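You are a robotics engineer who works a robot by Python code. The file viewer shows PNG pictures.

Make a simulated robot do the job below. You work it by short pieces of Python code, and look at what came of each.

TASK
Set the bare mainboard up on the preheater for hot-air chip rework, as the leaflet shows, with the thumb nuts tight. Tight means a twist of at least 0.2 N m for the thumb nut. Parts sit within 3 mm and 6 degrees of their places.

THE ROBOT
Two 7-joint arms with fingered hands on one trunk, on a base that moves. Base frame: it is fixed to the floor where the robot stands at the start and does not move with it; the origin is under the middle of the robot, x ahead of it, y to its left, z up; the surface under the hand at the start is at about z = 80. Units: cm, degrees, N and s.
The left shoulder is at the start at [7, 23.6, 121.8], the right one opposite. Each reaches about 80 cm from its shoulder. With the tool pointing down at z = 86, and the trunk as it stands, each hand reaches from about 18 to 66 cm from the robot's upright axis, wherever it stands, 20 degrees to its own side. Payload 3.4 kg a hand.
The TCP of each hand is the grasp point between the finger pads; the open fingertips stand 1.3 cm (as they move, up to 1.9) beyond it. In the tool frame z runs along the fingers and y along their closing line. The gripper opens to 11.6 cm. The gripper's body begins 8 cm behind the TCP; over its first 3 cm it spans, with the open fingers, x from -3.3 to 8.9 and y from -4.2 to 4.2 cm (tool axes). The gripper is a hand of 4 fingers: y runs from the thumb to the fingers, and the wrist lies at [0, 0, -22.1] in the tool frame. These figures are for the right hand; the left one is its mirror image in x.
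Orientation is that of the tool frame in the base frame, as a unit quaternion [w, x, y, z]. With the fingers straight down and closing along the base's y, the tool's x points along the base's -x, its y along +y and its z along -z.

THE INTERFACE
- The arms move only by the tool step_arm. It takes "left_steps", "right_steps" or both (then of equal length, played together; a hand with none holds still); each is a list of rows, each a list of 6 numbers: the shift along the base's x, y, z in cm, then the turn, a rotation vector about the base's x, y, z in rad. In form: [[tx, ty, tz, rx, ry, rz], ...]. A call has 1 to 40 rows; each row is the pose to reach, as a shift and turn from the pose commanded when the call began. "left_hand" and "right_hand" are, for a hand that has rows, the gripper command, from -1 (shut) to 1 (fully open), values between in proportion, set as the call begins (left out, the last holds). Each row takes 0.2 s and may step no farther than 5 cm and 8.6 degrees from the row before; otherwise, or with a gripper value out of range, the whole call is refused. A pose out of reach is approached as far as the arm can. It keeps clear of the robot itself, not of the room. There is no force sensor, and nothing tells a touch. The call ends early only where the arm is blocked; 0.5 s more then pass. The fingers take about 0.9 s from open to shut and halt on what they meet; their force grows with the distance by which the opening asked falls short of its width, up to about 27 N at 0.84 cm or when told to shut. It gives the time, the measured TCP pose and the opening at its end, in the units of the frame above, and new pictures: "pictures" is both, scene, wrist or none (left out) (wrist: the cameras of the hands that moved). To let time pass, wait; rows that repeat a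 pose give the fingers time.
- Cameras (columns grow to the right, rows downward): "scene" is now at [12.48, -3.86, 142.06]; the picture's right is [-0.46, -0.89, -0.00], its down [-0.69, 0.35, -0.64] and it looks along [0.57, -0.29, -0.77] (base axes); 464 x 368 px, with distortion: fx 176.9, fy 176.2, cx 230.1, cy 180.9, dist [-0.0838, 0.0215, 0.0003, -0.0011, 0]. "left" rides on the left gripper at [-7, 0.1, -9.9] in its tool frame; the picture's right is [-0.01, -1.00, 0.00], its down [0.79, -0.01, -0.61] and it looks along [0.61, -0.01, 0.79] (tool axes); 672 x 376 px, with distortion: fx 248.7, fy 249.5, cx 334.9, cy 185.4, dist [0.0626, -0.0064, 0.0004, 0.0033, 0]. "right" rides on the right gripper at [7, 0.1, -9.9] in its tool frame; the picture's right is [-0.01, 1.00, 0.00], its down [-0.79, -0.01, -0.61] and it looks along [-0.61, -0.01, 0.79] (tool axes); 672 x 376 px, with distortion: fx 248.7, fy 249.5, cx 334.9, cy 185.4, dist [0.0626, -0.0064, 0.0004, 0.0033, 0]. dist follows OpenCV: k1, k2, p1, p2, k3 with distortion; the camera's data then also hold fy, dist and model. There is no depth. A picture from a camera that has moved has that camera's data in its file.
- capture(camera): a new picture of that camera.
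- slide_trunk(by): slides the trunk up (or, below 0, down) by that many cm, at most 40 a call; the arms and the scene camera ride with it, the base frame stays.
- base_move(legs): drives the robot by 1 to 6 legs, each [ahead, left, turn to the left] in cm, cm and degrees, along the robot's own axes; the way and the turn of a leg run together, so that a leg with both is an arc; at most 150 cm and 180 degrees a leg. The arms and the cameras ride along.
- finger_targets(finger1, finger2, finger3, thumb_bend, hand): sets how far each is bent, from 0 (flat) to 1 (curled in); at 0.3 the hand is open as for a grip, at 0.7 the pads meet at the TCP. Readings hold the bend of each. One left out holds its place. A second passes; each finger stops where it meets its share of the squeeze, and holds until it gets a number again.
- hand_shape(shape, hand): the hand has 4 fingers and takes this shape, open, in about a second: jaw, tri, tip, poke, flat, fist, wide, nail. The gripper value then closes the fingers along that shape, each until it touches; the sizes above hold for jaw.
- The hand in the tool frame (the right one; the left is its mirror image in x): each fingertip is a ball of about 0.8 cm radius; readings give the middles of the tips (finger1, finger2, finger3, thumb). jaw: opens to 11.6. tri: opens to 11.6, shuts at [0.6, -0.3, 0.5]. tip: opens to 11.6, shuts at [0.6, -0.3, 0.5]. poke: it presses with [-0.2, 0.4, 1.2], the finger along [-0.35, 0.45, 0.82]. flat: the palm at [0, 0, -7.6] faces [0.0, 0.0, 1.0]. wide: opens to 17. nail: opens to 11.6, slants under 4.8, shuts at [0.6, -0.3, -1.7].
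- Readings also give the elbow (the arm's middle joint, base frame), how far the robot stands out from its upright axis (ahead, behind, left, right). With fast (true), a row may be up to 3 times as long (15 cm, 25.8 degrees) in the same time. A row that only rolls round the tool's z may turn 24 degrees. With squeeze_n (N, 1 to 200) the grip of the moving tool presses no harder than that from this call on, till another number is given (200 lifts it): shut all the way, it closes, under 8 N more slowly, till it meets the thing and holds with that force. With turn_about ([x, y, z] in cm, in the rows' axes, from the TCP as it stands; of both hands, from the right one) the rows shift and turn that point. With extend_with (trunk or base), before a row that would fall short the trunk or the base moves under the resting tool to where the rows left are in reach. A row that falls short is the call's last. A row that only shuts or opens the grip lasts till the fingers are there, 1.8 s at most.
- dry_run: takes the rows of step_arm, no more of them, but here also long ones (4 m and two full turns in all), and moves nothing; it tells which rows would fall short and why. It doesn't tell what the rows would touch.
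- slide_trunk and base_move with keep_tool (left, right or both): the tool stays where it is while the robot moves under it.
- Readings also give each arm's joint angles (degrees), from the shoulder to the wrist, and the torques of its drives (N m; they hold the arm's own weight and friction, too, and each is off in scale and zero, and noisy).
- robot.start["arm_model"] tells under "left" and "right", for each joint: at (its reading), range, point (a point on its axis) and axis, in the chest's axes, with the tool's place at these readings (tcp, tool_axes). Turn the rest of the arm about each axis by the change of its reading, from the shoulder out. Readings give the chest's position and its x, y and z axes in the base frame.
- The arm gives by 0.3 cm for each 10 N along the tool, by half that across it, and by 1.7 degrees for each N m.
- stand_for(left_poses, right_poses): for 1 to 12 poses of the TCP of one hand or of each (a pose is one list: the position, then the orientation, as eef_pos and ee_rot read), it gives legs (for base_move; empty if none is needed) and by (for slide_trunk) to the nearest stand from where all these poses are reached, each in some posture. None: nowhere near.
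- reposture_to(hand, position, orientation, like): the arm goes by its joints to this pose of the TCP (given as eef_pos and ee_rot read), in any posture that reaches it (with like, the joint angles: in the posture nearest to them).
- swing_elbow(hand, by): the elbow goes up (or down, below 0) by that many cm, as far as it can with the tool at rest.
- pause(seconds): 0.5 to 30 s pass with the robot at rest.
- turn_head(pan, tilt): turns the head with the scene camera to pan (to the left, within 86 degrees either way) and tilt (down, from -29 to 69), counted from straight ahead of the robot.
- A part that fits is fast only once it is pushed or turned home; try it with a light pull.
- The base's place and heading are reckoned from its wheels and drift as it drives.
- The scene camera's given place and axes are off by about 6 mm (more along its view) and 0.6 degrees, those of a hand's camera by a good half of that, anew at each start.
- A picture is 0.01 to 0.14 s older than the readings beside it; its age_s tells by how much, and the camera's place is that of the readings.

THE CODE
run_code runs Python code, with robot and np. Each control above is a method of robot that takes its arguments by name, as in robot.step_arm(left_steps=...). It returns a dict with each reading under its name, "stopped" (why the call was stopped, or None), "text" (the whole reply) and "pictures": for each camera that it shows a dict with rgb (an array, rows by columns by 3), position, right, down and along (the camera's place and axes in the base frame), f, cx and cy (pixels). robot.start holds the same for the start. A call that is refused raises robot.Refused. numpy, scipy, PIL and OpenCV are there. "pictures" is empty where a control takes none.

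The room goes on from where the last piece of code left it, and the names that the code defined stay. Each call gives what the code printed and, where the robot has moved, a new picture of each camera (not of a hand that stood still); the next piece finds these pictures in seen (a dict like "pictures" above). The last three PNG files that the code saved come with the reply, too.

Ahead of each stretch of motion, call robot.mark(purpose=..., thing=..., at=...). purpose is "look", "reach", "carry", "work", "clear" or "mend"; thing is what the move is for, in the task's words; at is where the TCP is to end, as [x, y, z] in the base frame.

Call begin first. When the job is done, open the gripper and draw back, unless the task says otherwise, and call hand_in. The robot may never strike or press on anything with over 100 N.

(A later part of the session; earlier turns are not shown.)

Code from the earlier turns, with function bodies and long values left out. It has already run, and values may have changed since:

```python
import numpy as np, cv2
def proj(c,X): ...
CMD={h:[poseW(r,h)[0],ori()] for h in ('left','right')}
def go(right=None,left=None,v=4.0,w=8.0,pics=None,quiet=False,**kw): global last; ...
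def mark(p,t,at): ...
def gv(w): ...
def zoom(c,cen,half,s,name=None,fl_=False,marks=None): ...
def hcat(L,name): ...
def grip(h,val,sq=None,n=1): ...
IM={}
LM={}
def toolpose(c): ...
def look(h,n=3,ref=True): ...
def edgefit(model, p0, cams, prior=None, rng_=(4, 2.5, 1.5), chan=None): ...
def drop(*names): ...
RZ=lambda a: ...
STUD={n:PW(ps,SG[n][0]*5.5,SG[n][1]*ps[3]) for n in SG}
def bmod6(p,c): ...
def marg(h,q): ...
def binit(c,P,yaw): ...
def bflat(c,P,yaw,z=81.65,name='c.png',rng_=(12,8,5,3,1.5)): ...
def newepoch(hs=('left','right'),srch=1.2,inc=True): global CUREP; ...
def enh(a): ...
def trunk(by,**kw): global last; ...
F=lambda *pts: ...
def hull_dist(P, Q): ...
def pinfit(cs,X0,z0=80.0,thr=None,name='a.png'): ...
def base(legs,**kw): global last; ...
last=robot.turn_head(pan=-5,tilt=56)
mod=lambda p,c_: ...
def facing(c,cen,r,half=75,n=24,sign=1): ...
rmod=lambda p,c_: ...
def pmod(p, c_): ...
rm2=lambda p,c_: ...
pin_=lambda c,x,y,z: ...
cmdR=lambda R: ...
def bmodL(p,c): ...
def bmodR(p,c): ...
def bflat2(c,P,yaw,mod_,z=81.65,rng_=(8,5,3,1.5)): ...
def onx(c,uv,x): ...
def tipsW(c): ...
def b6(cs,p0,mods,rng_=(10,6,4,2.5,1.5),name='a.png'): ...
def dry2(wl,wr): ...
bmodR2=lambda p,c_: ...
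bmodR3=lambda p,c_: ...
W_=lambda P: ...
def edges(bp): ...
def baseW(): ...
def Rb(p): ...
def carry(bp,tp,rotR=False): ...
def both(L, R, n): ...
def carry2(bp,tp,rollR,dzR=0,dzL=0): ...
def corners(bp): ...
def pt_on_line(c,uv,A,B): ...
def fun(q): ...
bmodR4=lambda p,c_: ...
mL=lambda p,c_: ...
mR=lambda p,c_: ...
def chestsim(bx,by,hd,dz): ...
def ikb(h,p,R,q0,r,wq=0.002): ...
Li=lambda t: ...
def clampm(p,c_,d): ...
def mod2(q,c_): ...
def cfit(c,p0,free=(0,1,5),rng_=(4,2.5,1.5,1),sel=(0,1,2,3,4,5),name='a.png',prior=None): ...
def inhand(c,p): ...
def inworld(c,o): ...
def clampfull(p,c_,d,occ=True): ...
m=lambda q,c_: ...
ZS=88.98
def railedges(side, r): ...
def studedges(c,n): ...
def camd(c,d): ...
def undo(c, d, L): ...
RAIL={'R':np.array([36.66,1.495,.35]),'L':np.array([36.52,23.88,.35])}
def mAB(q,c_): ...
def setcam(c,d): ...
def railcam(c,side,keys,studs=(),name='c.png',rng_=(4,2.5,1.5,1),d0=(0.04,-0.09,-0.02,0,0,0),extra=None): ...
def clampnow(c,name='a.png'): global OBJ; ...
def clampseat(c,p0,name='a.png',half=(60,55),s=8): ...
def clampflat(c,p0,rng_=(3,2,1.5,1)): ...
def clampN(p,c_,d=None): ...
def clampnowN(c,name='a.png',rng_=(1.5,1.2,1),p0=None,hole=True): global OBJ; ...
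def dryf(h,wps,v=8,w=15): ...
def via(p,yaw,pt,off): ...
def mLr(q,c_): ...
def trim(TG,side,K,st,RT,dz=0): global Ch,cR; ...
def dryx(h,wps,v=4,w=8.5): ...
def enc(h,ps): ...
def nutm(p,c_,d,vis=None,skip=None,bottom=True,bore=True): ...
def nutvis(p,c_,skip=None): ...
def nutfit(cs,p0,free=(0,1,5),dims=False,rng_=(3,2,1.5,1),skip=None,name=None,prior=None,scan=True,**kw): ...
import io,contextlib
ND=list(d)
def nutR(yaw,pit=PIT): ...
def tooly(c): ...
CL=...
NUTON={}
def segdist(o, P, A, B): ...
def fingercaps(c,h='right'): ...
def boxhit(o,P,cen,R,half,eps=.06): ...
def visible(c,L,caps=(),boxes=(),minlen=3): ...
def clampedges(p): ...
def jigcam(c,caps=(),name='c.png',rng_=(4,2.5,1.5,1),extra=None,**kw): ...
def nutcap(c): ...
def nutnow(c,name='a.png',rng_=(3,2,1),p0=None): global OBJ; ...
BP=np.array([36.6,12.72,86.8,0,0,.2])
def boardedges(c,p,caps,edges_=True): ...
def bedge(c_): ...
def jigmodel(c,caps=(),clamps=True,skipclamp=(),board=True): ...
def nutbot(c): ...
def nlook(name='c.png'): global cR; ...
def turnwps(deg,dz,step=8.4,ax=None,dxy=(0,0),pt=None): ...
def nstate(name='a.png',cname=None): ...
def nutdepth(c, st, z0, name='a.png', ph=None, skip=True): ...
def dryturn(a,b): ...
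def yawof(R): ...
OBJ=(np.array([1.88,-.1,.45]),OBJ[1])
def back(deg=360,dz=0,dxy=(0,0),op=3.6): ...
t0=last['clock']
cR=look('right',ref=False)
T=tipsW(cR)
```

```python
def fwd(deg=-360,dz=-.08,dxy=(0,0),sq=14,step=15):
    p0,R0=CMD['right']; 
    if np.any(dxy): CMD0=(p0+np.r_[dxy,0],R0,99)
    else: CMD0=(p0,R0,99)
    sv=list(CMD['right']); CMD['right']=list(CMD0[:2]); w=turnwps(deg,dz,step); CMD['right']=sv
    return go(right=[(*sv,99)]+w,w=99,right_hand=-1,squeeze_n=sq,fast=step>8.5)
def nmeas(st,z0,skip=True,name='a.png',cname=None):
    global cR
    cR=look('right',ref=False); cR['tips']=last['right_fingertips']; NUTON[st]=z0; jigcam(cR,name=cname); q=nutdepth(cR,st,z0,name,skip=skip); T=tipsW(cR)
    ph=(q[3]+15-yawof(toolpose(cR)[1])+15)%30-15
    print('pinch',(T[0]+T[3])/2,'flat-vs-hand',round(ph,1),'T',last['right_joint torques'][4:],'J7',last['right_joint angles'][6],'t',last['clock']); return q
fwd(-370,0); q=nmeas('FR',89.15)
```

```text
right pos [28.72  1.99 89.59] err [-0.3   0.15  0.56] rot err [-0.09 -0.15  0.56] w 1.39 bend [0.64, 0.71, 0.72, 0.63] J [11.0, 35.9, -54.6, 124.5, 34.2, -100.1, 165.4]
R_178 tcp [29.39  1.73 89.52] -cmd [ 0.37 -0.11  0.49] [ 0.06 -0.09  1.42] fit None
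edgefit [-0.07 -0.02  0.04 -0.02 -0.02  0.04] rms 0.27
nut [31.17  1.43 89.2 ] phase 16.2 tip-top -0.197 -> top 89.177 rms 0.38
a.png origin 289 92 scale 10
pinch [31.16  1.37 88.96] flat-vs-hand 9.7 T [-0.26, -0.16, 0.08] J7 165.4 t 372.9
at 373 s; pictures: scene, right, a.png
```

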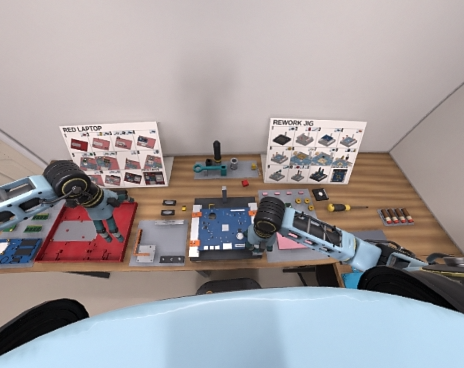

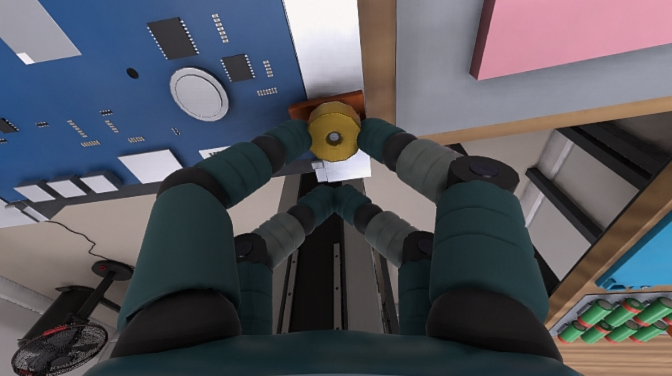

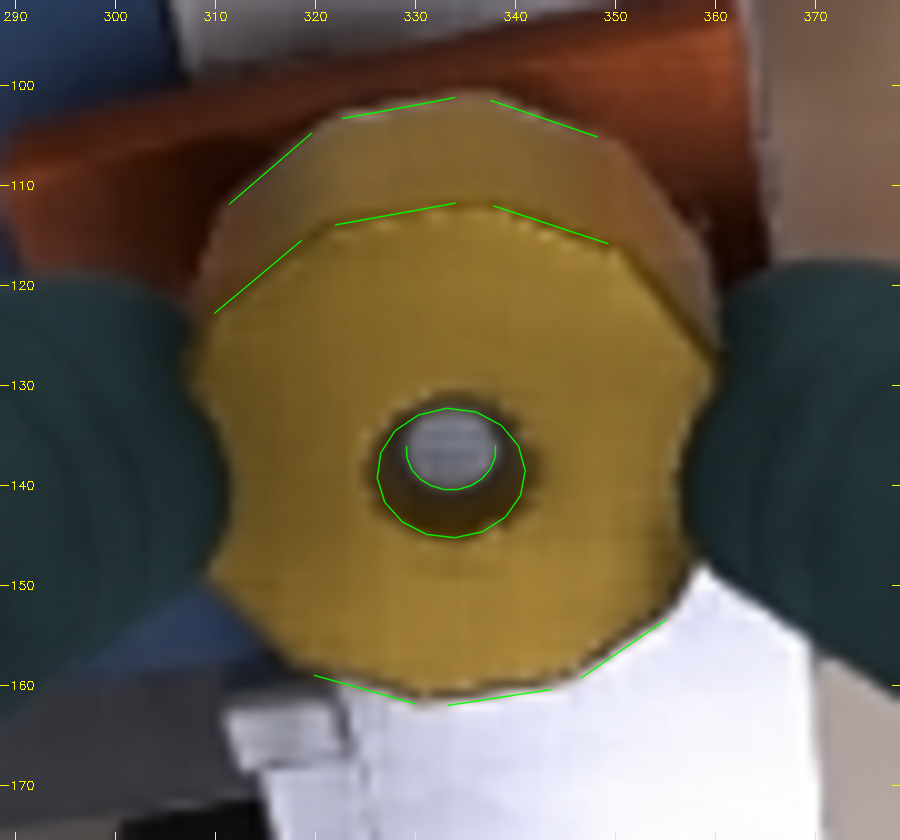

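```python
def fwd(deg=-360,dz=-.08,sq=14,step=15,hold=2):
    return go(right=[(*CMD['right'],99)]*hold+turnwps(deg,dz,step),w=99,right_hand=-1,squeeze_n=sq,fast=step>8.5)
back(360,-.03); fwd(-360,-.07); q=nmeas('FR',89.08,name='b.png')
back(360,-.03); fwd(-360,-.07); q=nmeas('FR',88.98)
```

```text
right pos [28.87  2.1  89.55] err [-0.15  0.27  0.55] rot err [-0.1  -0.38  0.33] w 3.59 bend [0.58, 0.58, 0.58, 0.57] J [76.5, 38.1, -120.6, 124.3, 61.2, -64.6, -163.2]
right pos [28.88  2.06 89.69] err [-0.14  0.23  0.76] rot err [ 0.25 -0.38  0.31] w 1.5 bend [0.63, 0.71, 0.71, 0.62] J [10.5, 35.9, -54.0, 124.7, 33.9, -99.9, 165.0]
R_179 tcp [29.34  1.82 89.5 ] -cmd [ 0.32 -0.01  0.57] [ 0.29 -0.31  1.42] fit None
edgefit [ 0.06 -0.16  0.03 -0.07 -0.05 -0.02] rms 0.29
nut [31.18  1.43 89.11] phase 2.1 tip-top -0.082 -> top 89.062 rms 0.39
b.png origin 288 93 scale 10
pinch [31.11  1.38 88.94] flat-vs-hand -4.3 T [-0.09, -0.24, 0.09] J7 165.0 t 384.0
right pos [28.9   2.1  89.67] err [-0.12  0.26  0.77] rot err [ 0.13 -0.5   0.43] w 3.73 bend [0.58, 0.58, 0.58, 0.57] J [78.0, 37.8, -122.2, 124.7, 61.4, -63.2, -162.5]
right pos [28.67  2.06 89.54] err [-0.35  0.22  0.71] rot err [ 0.02 -0.5   0.43] w 1.3 bend [0.64, 0.72, 0.7, 0.63] J [11.3, 36.1, -55.2, 124.5, 33.9, -99.6, 165.8]
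R_180 tcp [29.33  1.77 89.49] -cmd [ 0.31 -0.07  0.66] [ 0.03 -0.43  1.33] fit None
edgefit [-0.02 -0.09 -0.02 -0.08 -0.06  0.03] rms 0.27
nut [31.21  1.43 89.05] phase 9.7 tip-top 0.012 -> top 88.968 rms 0.35
a.png origin 287 90 scale 10
pinch [31.16  1.37 88.92] flat-vs-hand 3.4 T [-0.13, 0.59, 0.0] J7 165.8 t 394.9
at 395 s; pictures: scene, b.png, a.png
```

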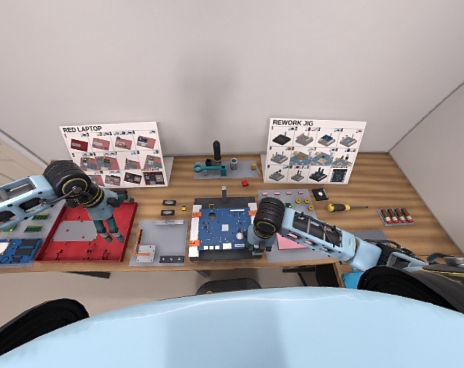

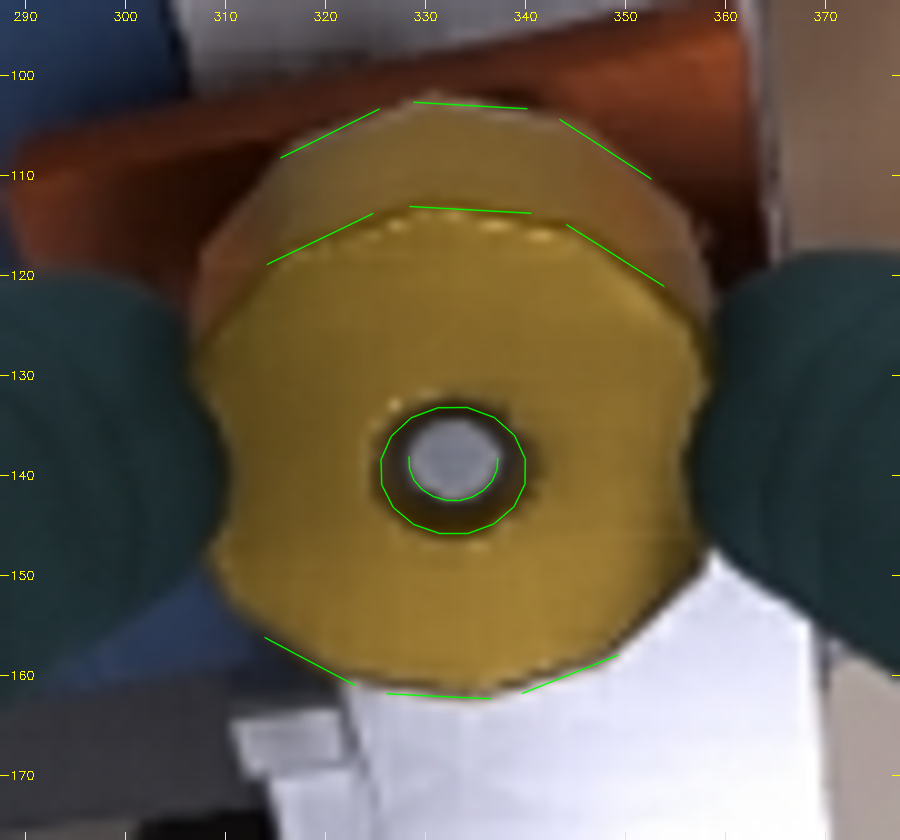

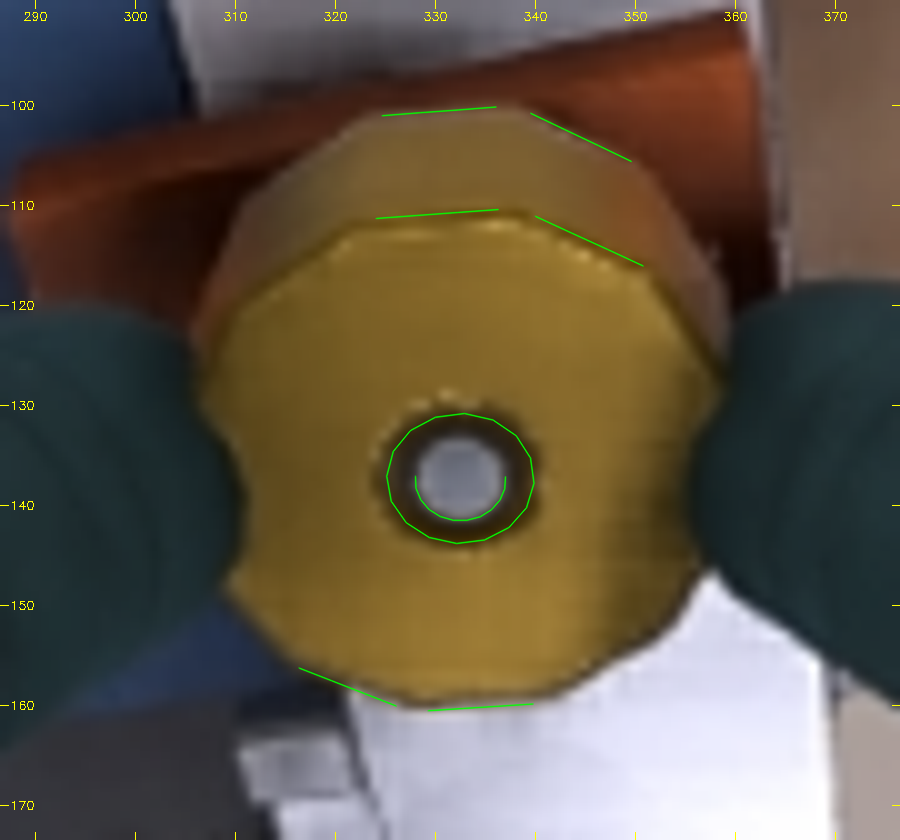

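```python
back(360,-.25); fwd(-360,-.07); q=nmeas('FR',88.88); print(last['right_fingertips'])
```

```text
right pos [28.67  2.17 89.12] err [-0.35  0.33  0.54] rot err [ 0.15 -0.38  0.66] w 3.58 bend [0.58, 0.58, 0.58, 0.57] J [78.9, 36.9, -123.2, 124.3, 62.0, -62.4, -162.4]
right pos [28.06  1.98 88.94] err [-0.96  0.15  0.43] rot err [-0.33  0.43  0.1 ] w 0.71 bend [0.71, 0.72, 0.71, 0.68] J [11.8, 36.5, -56.3, 123.8, 34.9, -99.1, 166.6]
R_181 tcp [28.55  1.78 88.88] -cmd [-0.47 -0.06  0.37] [-0.24  0.6   1.07] fit None
edgefit [ 0.13 -0.04  0.24  0.08  0.03 -0.04] rms 0.44
nut [31.09  1.34 89.06] phase 7.9 tip-top 0.142 -> top 88.838 rms 0.26
a.png origin 289 84 scale 10
pinch [30.4   1.38 88.94] flat-vs-hand 1.9 T [-3.55, 1.93, 0.01] J7 166.6 t 406.1
[[1.89, 0.75, 0.08], [-1.86, 0.43, 0.42], [-1.89, -0.54, 0.37], [1.65, -0.54, -0.03]]
at 406 s; pictures: scene, right, a.png
```

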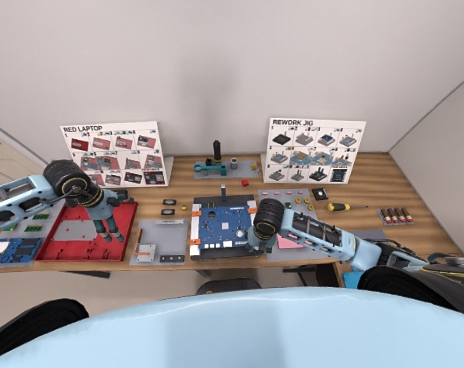

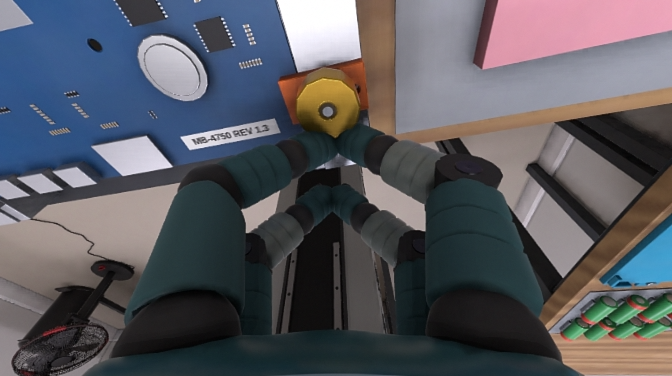

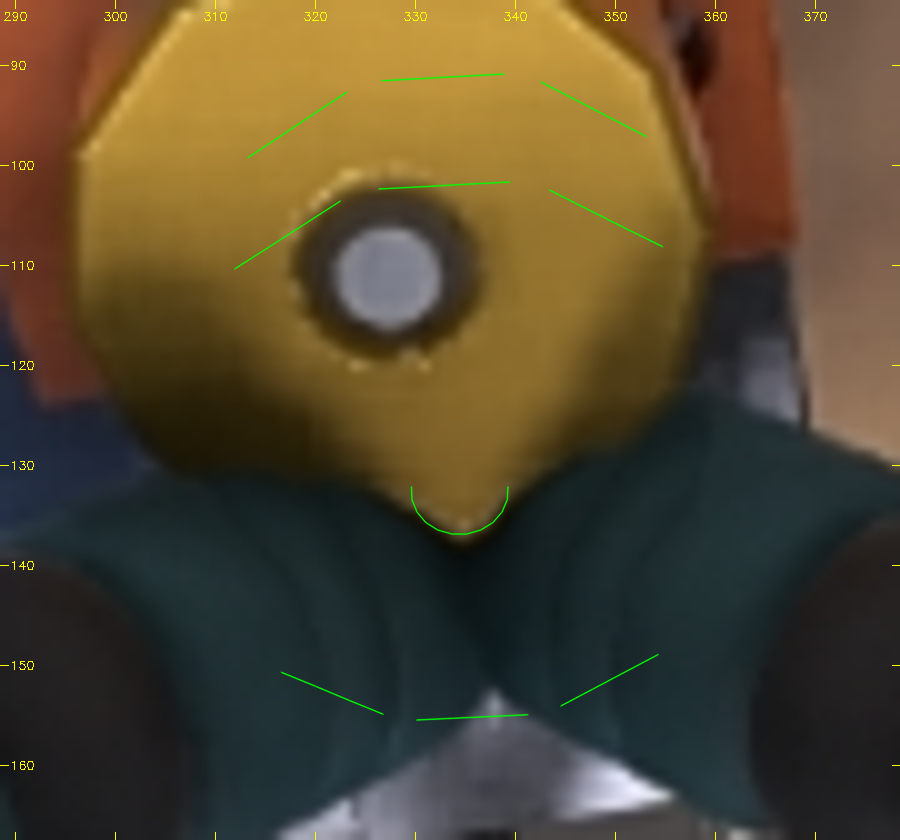

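```python
cSlip=cR
grip('right',gv(4.2),200)
cR=look('right'); cR['tips']=last['right_fingertips']; cL=look('left')
L=jigmodel(cR); zoom(cR,(336,165),(336,165),2,'a.png',marks=[(proj(cR,l),(0,255,0),'l') for l in L]+[(proj(cR,np.array([[29.26,-7.82,81.45],[38.26,-7.95,81.45]])),(255,0,0),'l')])
L=jigmodel(cL); zoom(cL,(335,290),(100,65),7,'b.png',marks=[(proj(cL,l),(0,255,0),'l') for l in L])
hcat([zoom(IM['L_119'],(335,270),(110,75),3),zoom(cL,(335,270),(110,75),3)],'c.png')
```

```text
right pos [28.93  1.97 89.08] err [-0.09  0.13  0.57] rot err [ 0.02 -0.15  0.32] w 4.19 bend [0.55, 0.55, 0.56, 0.55] J [12.2, 36.4, -56.1, 123.9, 34.7, -98.8, 166.2]
[[1.92, 2.98, 0.49], [-1.94, 2.91, 0.5], [-1.88, -2.81, 0.49], [1.92, -2.8, 0.52]]
R_182 tcp [29.46  1.88 89.09] -cmd [0.44 0.04 0.58] [ 0.11 -0.16  1.34] fit None
L_183 tcp [35.88 45.87 99.54] -cmd [-0.52  0.06 -0.46] [-0.36 -0.26  1.43] fit (8, 0.25, array([ 0.04, -0.04, -0.  ,  0.  , -0.02,  0.05]))
a.png origin 0 0 scale 2
b.png origin 235 225 scale 7
at 408 s; pictures: scene, right, a.png, b.png, c.png
```

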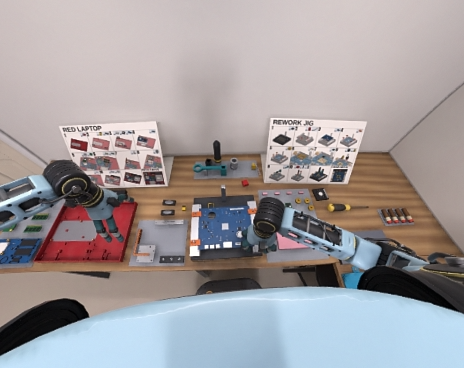

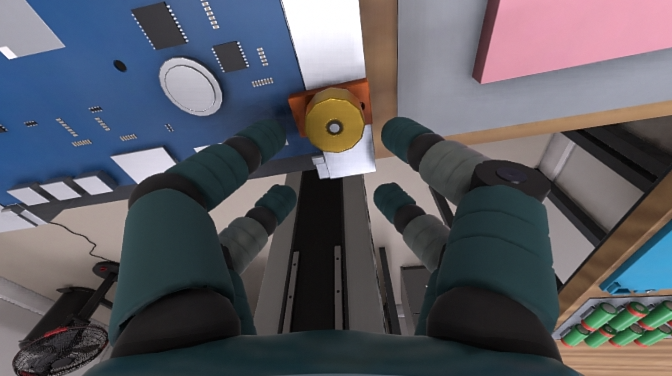

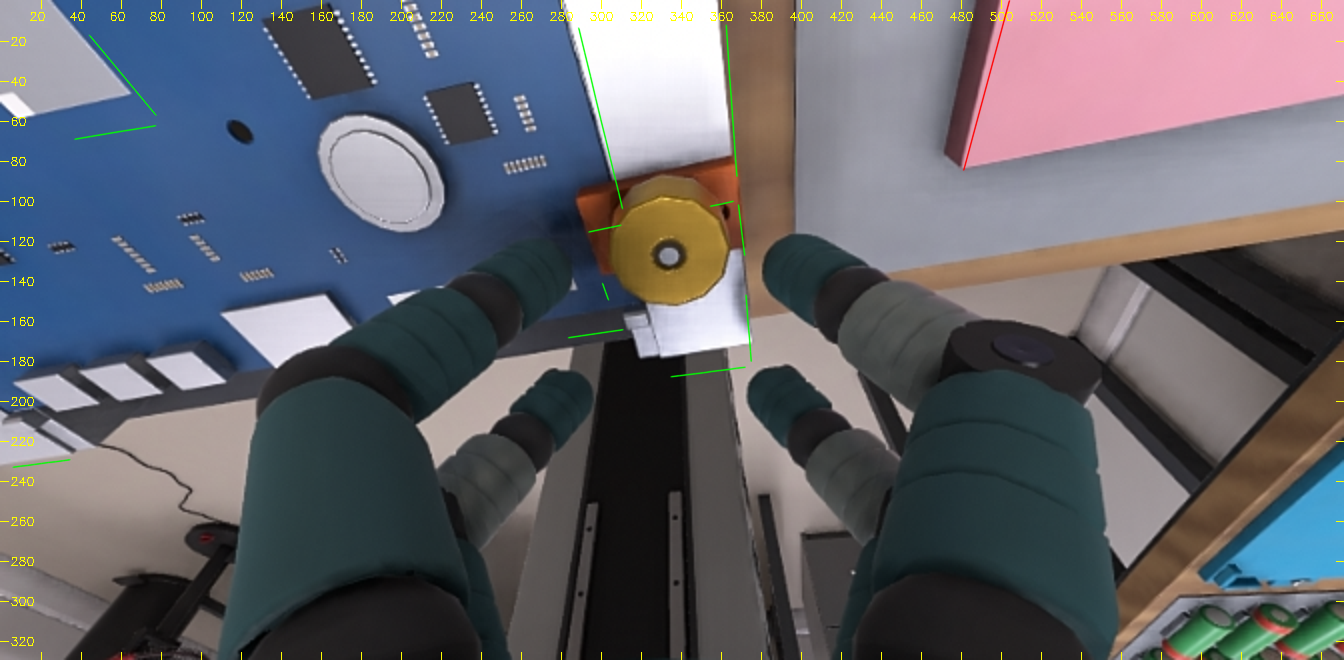

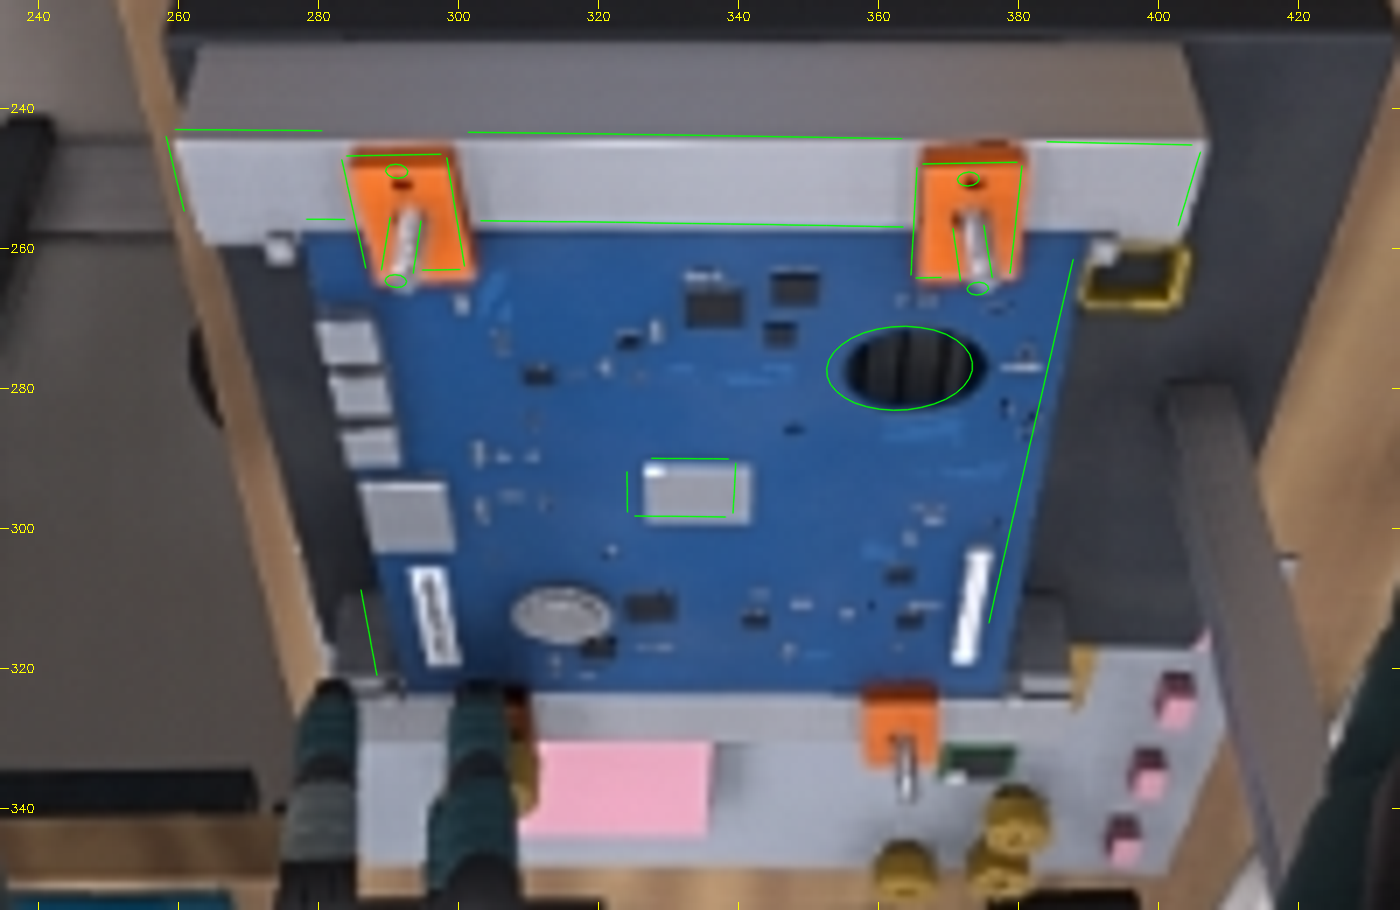

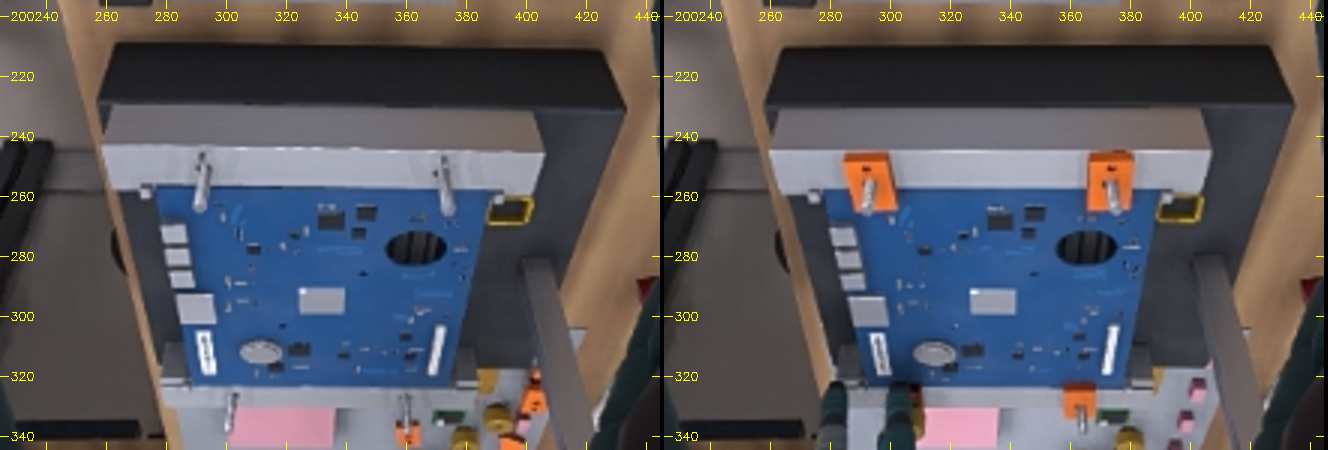

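```python
JC=lambda: np.mean(list(STUD.values()),0)
def jT(t,L,c0):
    R=RZ(t[2]); o=np.r_[c0,0]; return [R.apply(l-o)+o+[t[0],t[1],0] for l in L]
def movejig(t):
    c0=JC(); f=lambda xy: jT(t,[np.array([[xy[0],xy[1],0]])],c0)[0][0,:2]
    for n in STUD: STUD[n]=f(STUD[n])
    for n in RAIL: RAIL[n]=np.r_[f(RAIL[n]),RAIL[n][2]+t[2]]
    for n in CL: CL[n]=np.r_[f(CL[n]),CL[n][2:5],CL[n][5]+t[2]]
    BP[:2]=f(BP); BP[5]+=t[2]
    for n in JX: JX[n]=np.r_[f(JX[n]),JX[n][2:]]
    JTOT[:]+=t; print('jig moved',np.round(t,2),'total',JTOT.round(2),{k:v.round(2) for k,v in STUD.items()})
JX={'post':np.array([48.7,12.7,95.7]),'sock':np.array([46.4,18.3,84.8])}; JTOT=np.zeros(3)
def jigfit(cs,t0=(0,0,0),rng_=(6,4,2.5,1.5,1),caps=(),name='a.png',apply=True):
    c0=JC(); Ls={c_['name']:jigmodel(c_,caps) for c_ in cs}; n=len(cs); ix={c_['name']:i for i,c_ in enumerate(cs)}
    m=lambda q,c_: undo(c_,q[3+6*ix[c_['name']]:9+6*ix[c_['name']]],jT(q[:3],Ls[c_['name']],c0))
    q=edgefit(m,np.r_[t0,np.zeros(6*n)],cs,prior=np.r_[5,5,10,np.tile([.07]*3+[.12]*3,n)],rng_=rng_)
    if name: hcat([zoom(c_,(336,165),(336,165),2 if n==1 else 1,None,marks=[(proj(c_,l),(0,255,0),'l') for l in m(q,c_)]) for c_ in cs],name)
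    if apply:
        movejig(q[:3])
        for i,c_ in enumerate(cs): setcam(c_,q[3+6*i:9+6*i])
    return q
drop('sock2') if LM['sock2']['act'] else None
print([n for n,l in LM.items() if l['act'] and len(l['obs'])>1])
NUTON['FR']=88.85; movejig([.4,-.08,1.2]); jigfit([cR,cL],rng_=(4,2.5,1.5,1)); q=nutdepth(cR,'FR',88.9,'b.png',skip=False)
```

```text
['n2', 'n3', 'fan', 'chipmark', 'matBR', 'bmFL', 'bmFR', 'bmBL', 'matBL', 'lmBR', 'brk', 'spk1', 'spk2', 'shield', 'noz', 'hs1', 'hs2', 'collar', 'sleeve2', 'yb', 'brk2']
jig moved [ 0.4  -0.08  1.2 ] total [ 0.4  -0.08  1.2 ] {'FL': array([31.19, 23.65]), 'BL': array([42.18, 23.95]), 'FR': array([31.79,  1.27]), 'BR': array([42.79,  1.57])}
edgefit [ 0.09  0.14  0.43 -0.02 -0.09  0.01 -0.04 -0.01  0.02  0.02  0.09 -0.02  0.12  0.03  0.04] rms 0.33
jig moved [0.09 0.14 0.43] total [0.49 0.06 1.63] {'FL': array([31.2 , 23.75]), 'BL': array([42.19, 24.13]), 'FR': array([31.97,  1.37]), 'BR': array([42.96,  1.75])}
nut [31.91  1.37 88.89] phase 29.1 tip-top 0.021 -> top 88.959 rms 0.36
b.png origin 289 81 scale 10
at 408 s; pictures: a.png, b.png
```

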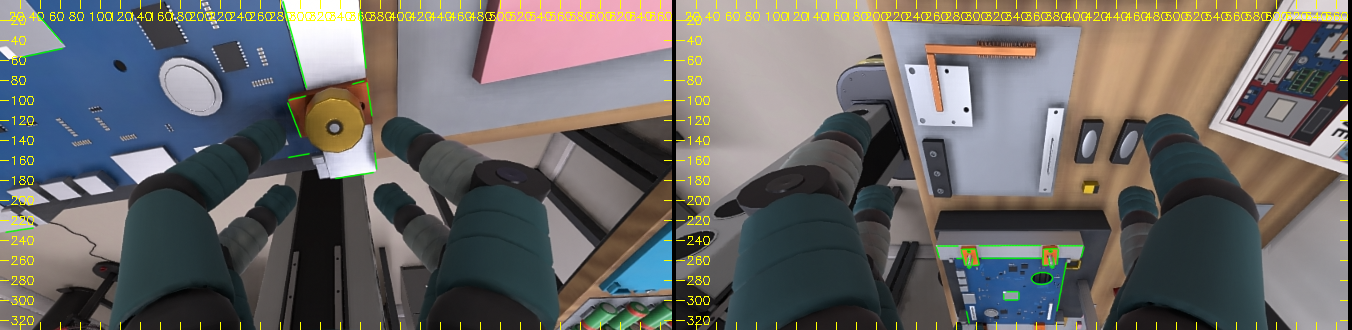

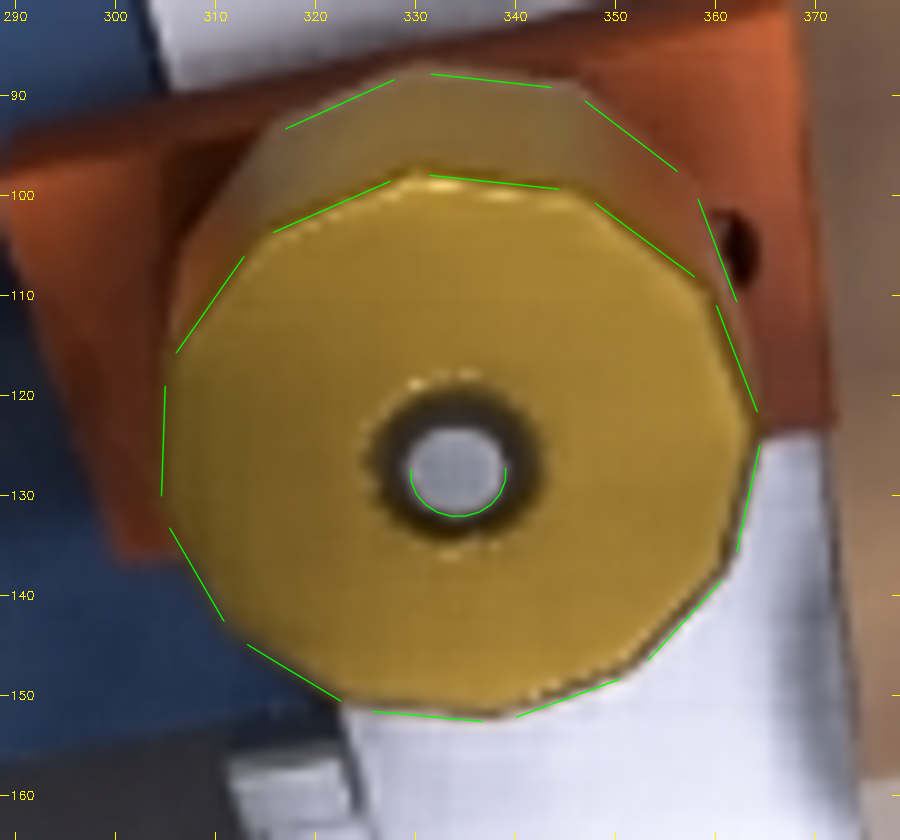

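```python
r=robot.capture(camera='right'); print([k for k in r if 'torq' in k]); 
print(np.array([robot.capture(camera='right').get('right_joint torques',[0]) for i in range(4)]))
PC=np.array([1.88,0.0,.45]); OBJ=(PC,OBJ[1])
def regrip(q,yaw,zc,op=3.6):
    # open fingers to the nut's axis, facing flats, at about this yaw; swings round the nut
    y0=yawof(toolpose(cR)[1]); yc=YAW[0]; y0=yc+(y0-yc+180)%360-180
    yt=yaw+((q[3]+15-yaw)+15)%30-15; T=toolpose(cR); cen=T[0]+T[1].apply(PC); e=np.array([q[0],q[1],zc])-cen
    go(right=[(*CMD['right'],99)]+turnwps(yt-y0,e[2],24,dxy=e[:2]),w=99,right_hand=gv(op),squeeze_n=200,fast=True); YAW[0]=yt
YAW=[-190.]
mark('work','thumb nut',np.r_[STUD['FR'],89])
regrip(q,-106,88.68); q=nmeas('FR',88.91,skip=False,cname='c.png')
```

```text
[]
[[0]
 [0]
 [0]
 [0]]
right pos [30.63 -0.22 89.18] err [-0.3   0.15  0.49] rot err [ 0.22 -0.03  0.58] w 3.56 bend [0.57, 0.58, 0.58, 0.58] J [29.9, 43.0, -73.2, 123.1, 40.5, -94.1, 92.8]
R_184 tcp [31.18 -0.5  89.16] -cmd [ 0.25 -0.13  0.46] [ 0.16 -0.07  1.43] fit None
edgefit [ 0.12  0.13 -0.09 -0.2  -0.05  0.08] rms 0.31
c.png origin 0 0 scale 2
nut [31.94  1.4  88.94] phase 27.9 tip-top 0.045 -> top 88.935 rms 0.22
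a.png origin 291 94 scale 10
pinch [31.81  1.39 88.45] flat-vs-hand -1.3 T [0.04, -0.06, 0.05] J7 92.8 t 409.5
at 409 s; pictures: scene, right, c.png, a.png
```

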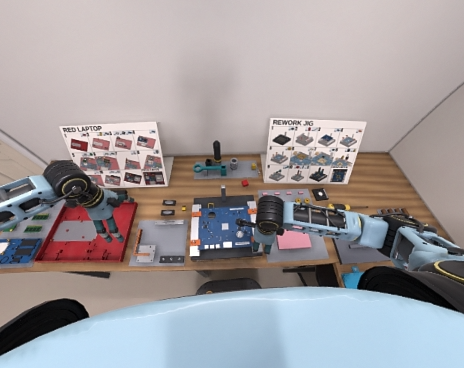

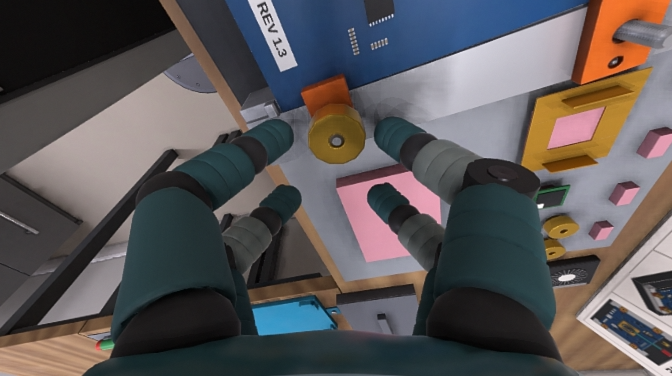

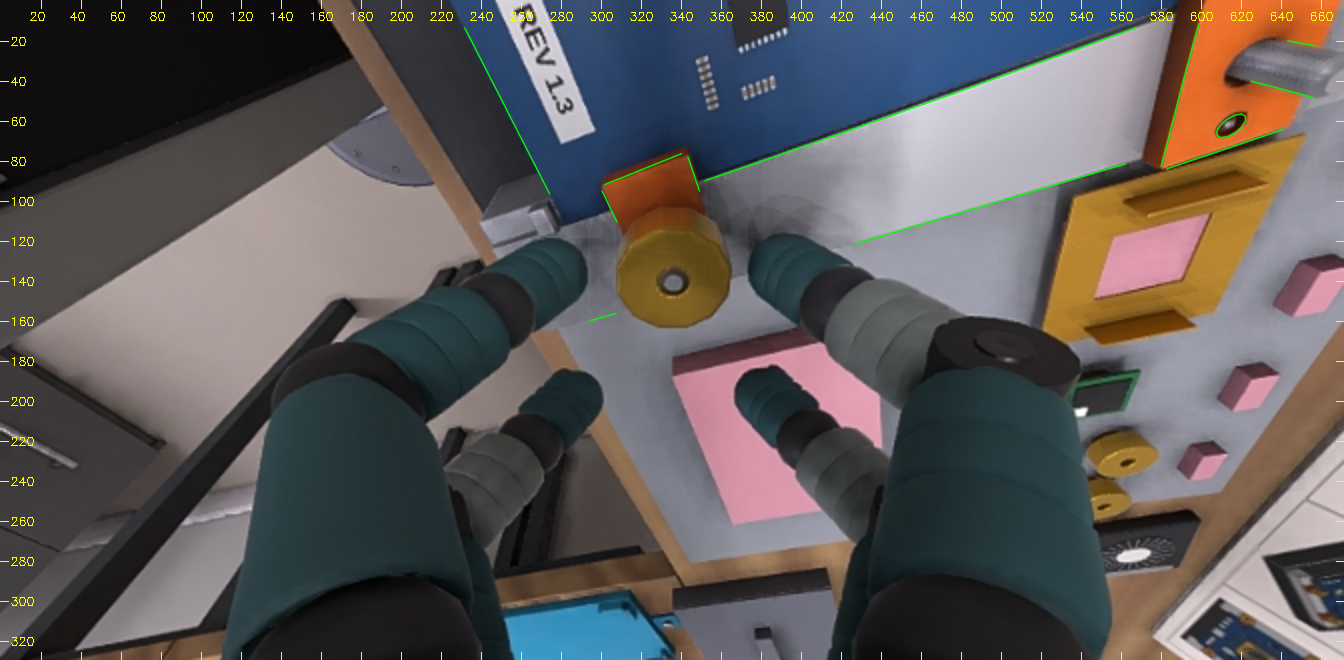

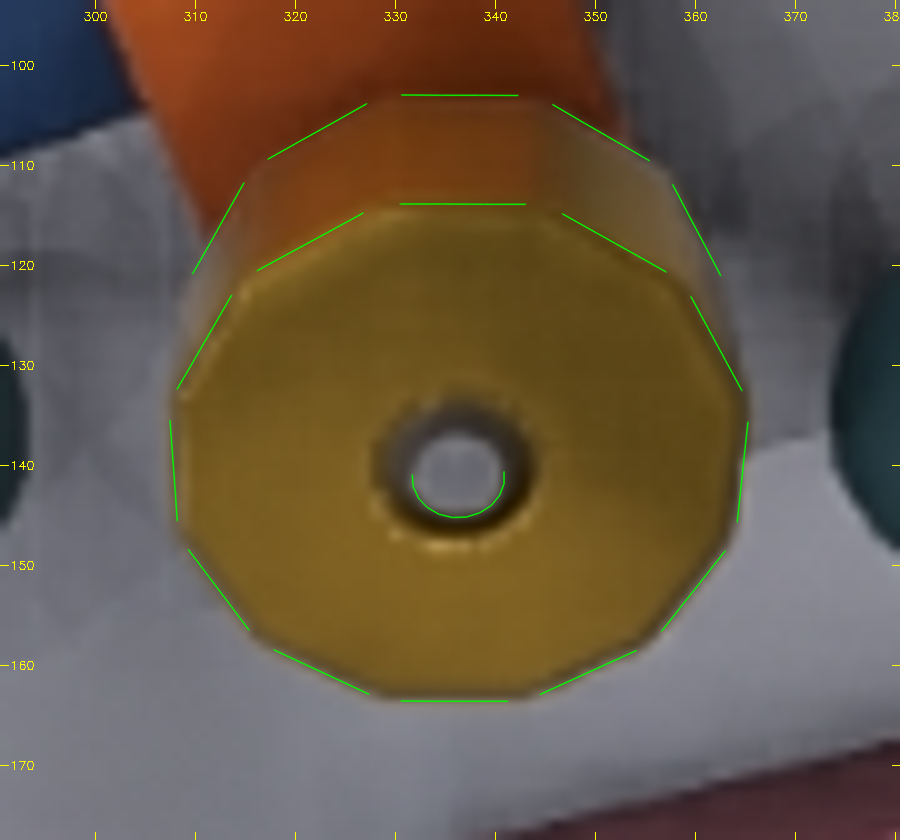

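```python
go(right=[(CMD['right'][0]+[.12,0,.14],None)],quiet=True)
grip('right',-1,200); print(last['right_joint torques']); q=nmeas('FR',88.92,name=None); ph0=q[3]
for i in range(3):
    go(right=turnwps(-6,0,3),w=99,quiet=True); q=nmeas('FR',88.92,name='a.png'); print('   step',i,'nut turned',round((q[3]-ph0+15)%30-15,1),last['right_fingertips'][0],last['right_fingertips'][3],last['right_joint torques'])
    if abs(last['right_joint torques'][6])>.4: break
```

```text
right pos [30.7  -0.17 89.35] err [-0.35  0.2   0.52] rot err [ 0.22 -0.03  0.68] w 1.47 bend [0.62, 0.7, 0.7, 0.62] J [30.1, 42.9, -72.9, 123.1, 40.8, -94.4, 92.7]
[[1.89, 2.0, 0.49], [-1.94, 0.78, 0.55], [-1.91, -0.83, 0.55], [1.96, -1.99, 0.42]]
[6.86, 0.93, 3.42, 4.33, 0.12, -0.01, 0.02]
R_185 tcp [31.43 -0.45 89.35] -cmd [ 0.38 -0.08  0.52] [ 0.12 -0.04  1.63] fit None
edgefit [ 0.02  0.09 -0.09 -0.18 -0.03  0.02] rms 0.33
nut [31.94  1.4  88.96] phase 28.5 tip-top 0.043 -> top 88.937 rms 0.17
pinch [31.97  1.41 88.66] flat-vs-hand -0.8 T [0.12, -0.01, 0.02] J7 92.7 t 411.4
R_186 tcp [31.24 -0.36 89.27] -cmd [ 0.37 -0.06  0.44] [0.32 0.07 1.59] fit None
edgefit [ 0.04  0.03 -0.08 -0.16 -0.05  0.03] rms 0.29
nut [31.94  1.36 88.92] phase 28.8 tip-top 0.039 -> top 88.941 rms 0.21
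a.png origin 288 93 scale 10
pinch [32.04  1.31 88.65] flat-vs-hand 5.4 T [0.16, 0.1, 0.12] J7 97.9 t 412.3
   step 0 nut turned 0.3 [1.92, 1.74, 0.47] [1.8, -1.58, 0.35] [6.91, 0.24, 4.04, 5.35, 0.16, 0.1, 0.12]
R_187 tcp [31.1  -0.25 89.3 ] -cmd [ 0.41 -0.04  0.46] [ 0.17 -0.04  1.8 ] fit None
edgefit [ 0.01 -0.   -0.08 -0.07 -0.02  0.01] rms 0.23
nut [31.94  1.36 88.9 ] phase 25.7 tip-top 0.048 -> top 88.932 rms 0.22
a.png origin 288 93 scale 10
pinch [32.03  1.31 88.66] flat-vs-hand 8.1 T [0.54, -0.26, 0.18] J7 103.2 t 413.0
   step 1 nut turned -2.9 [1.92, 1.74, 0.47] [1.8, -1.58, 0.35] [6.33, 0.07, 3.71, 5.54, 0.54, -0.26, 0.18]
R_188 tcp [30.87 -0.2  89.37] -cmd [ 0.33 -0.09  0.53] [0.34 0.23 2.1 ] fit None
edgefit [ 0.07 -0.02 -0.11 -0.08 -0.08  0.03] rms 0.23
nut [31.93  1.32 88.85] phase 27.4 tip-top 0.048 -> top 88.932 rms 0.19
a.png origin 288 92 scale 10
pinch [32.01  1.25 88.7 ] flat-vs-hand -14.5 T [0.29, -0.36, 0.23] J7 108.0 t 414.5
   step 2 nut turned -1.1 [1.92, 1.74, 0.47] [1.8, -1.58, 0.35] [8.52, 1.23, 4.78, 5.98, 0.29, -0.36, 0.23]
at 414 s; pictures: scene, right, a.png
```

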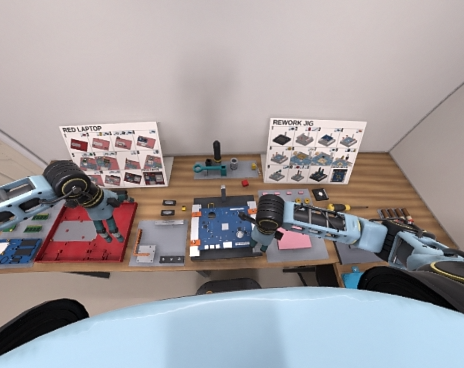

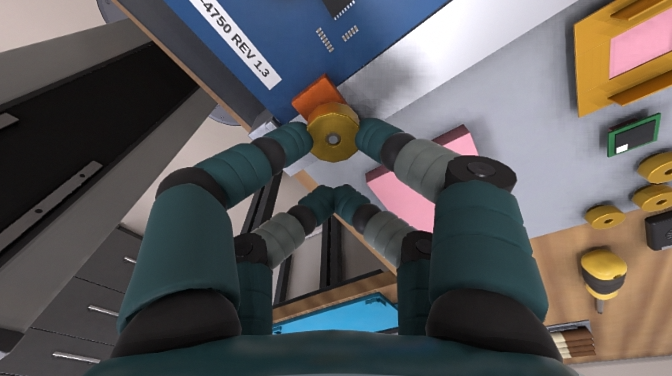

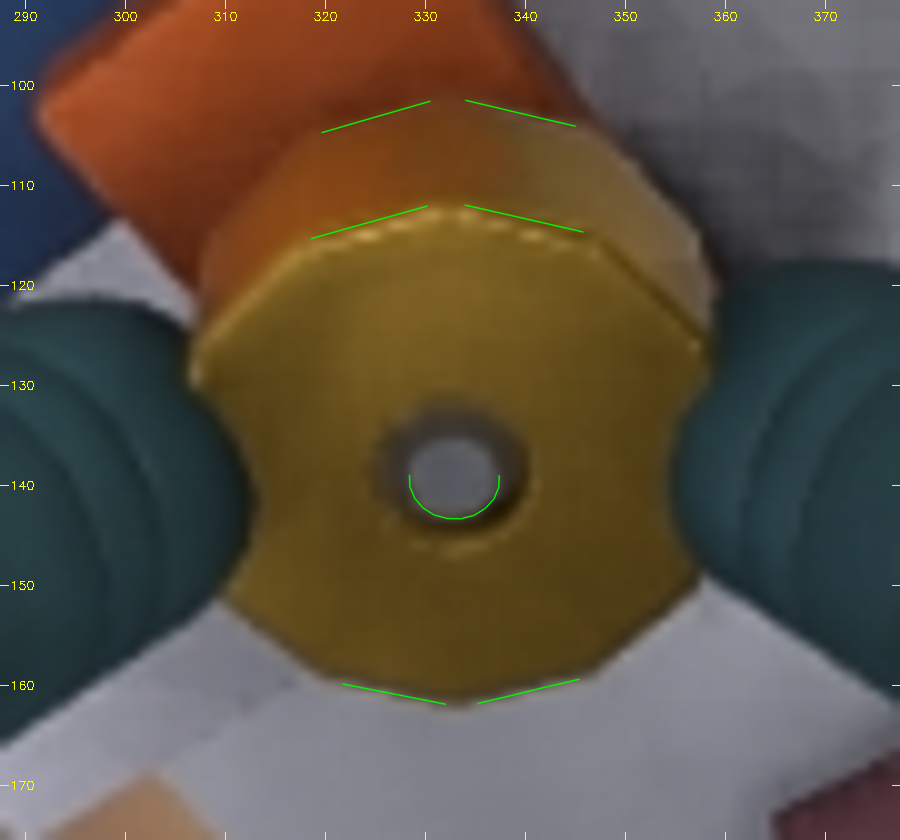

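```python
for i in range(2):
    go(right=turnwps(-12,0,6),w=99,quiet=True); q=nmeas('FR',88.92,name='a.png'); print('   step',i,'nut turned',round((q[3]-ph0+15)%30-15,1),last['right_fingertips'][0],last['right_fingertips'][3],last['right_joint torques'])
    T=tipsW(cR)
    if abs(last['right_joint torques'][6])>.38 or np.linalg.norm(((T[0]+T[3])/2-q[:3])[:2])>.25: break
```

```text
R_189 tcp [30.61  0.07 89.33] -cmd [ 0.36 -0.07  0.49] [ 0.33 -0.01  1.95] fit None
edgefit [ 0.05 -0.03  0.   -0.08 -0.04  0.03] rms 0.21
nut [31.94  1.34 88.88] phase 16.8 tip-top 0.038 -> top 88.942 rms 0.22
a.png origin 288 91 scale 10
pinch [32.01  1.25 88.78] flat-vs-hand -13.0 T [0.04, -0.02, 0.28] J7 119.4 t 415.4
   step 0 nut turned -11.8 [1.92, 1.74, 0.47] [1.8, -1.58, 0.35] [8.88, -0.07, 5.12, 5.99, 0.04, -0.02, 0.28]
R_190 tcp [30.47  0.31 89.23] -cmd [ 0.46 -0.14  0.4 ] [ 0.29 -0.23  1.94] fit None
edgefit [-0.04  0.07  0.09 -0.07 -0.01 -0.09] rms 0.24
nut [31.91  1.36 88.88] phase 8.2 tip-top 0.03 -> top 88.95 rms 0.26
a.png origin 288 93 scale 10
pinch [31.98  1.25 88.82] flat-vs-hand -9.4 T [-0.11, 0.57, 0.29] J7 129.8 t 416.5
   step 1 nut turned 9.7 [1.92, 1.74, 0.47] [1.71, -1.55, 0.25] [8.15, 0.13, 4.9, 6.18, -0.11, 0.57, 0.29]
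at 416 s; pictures: scene, right, a.png
```

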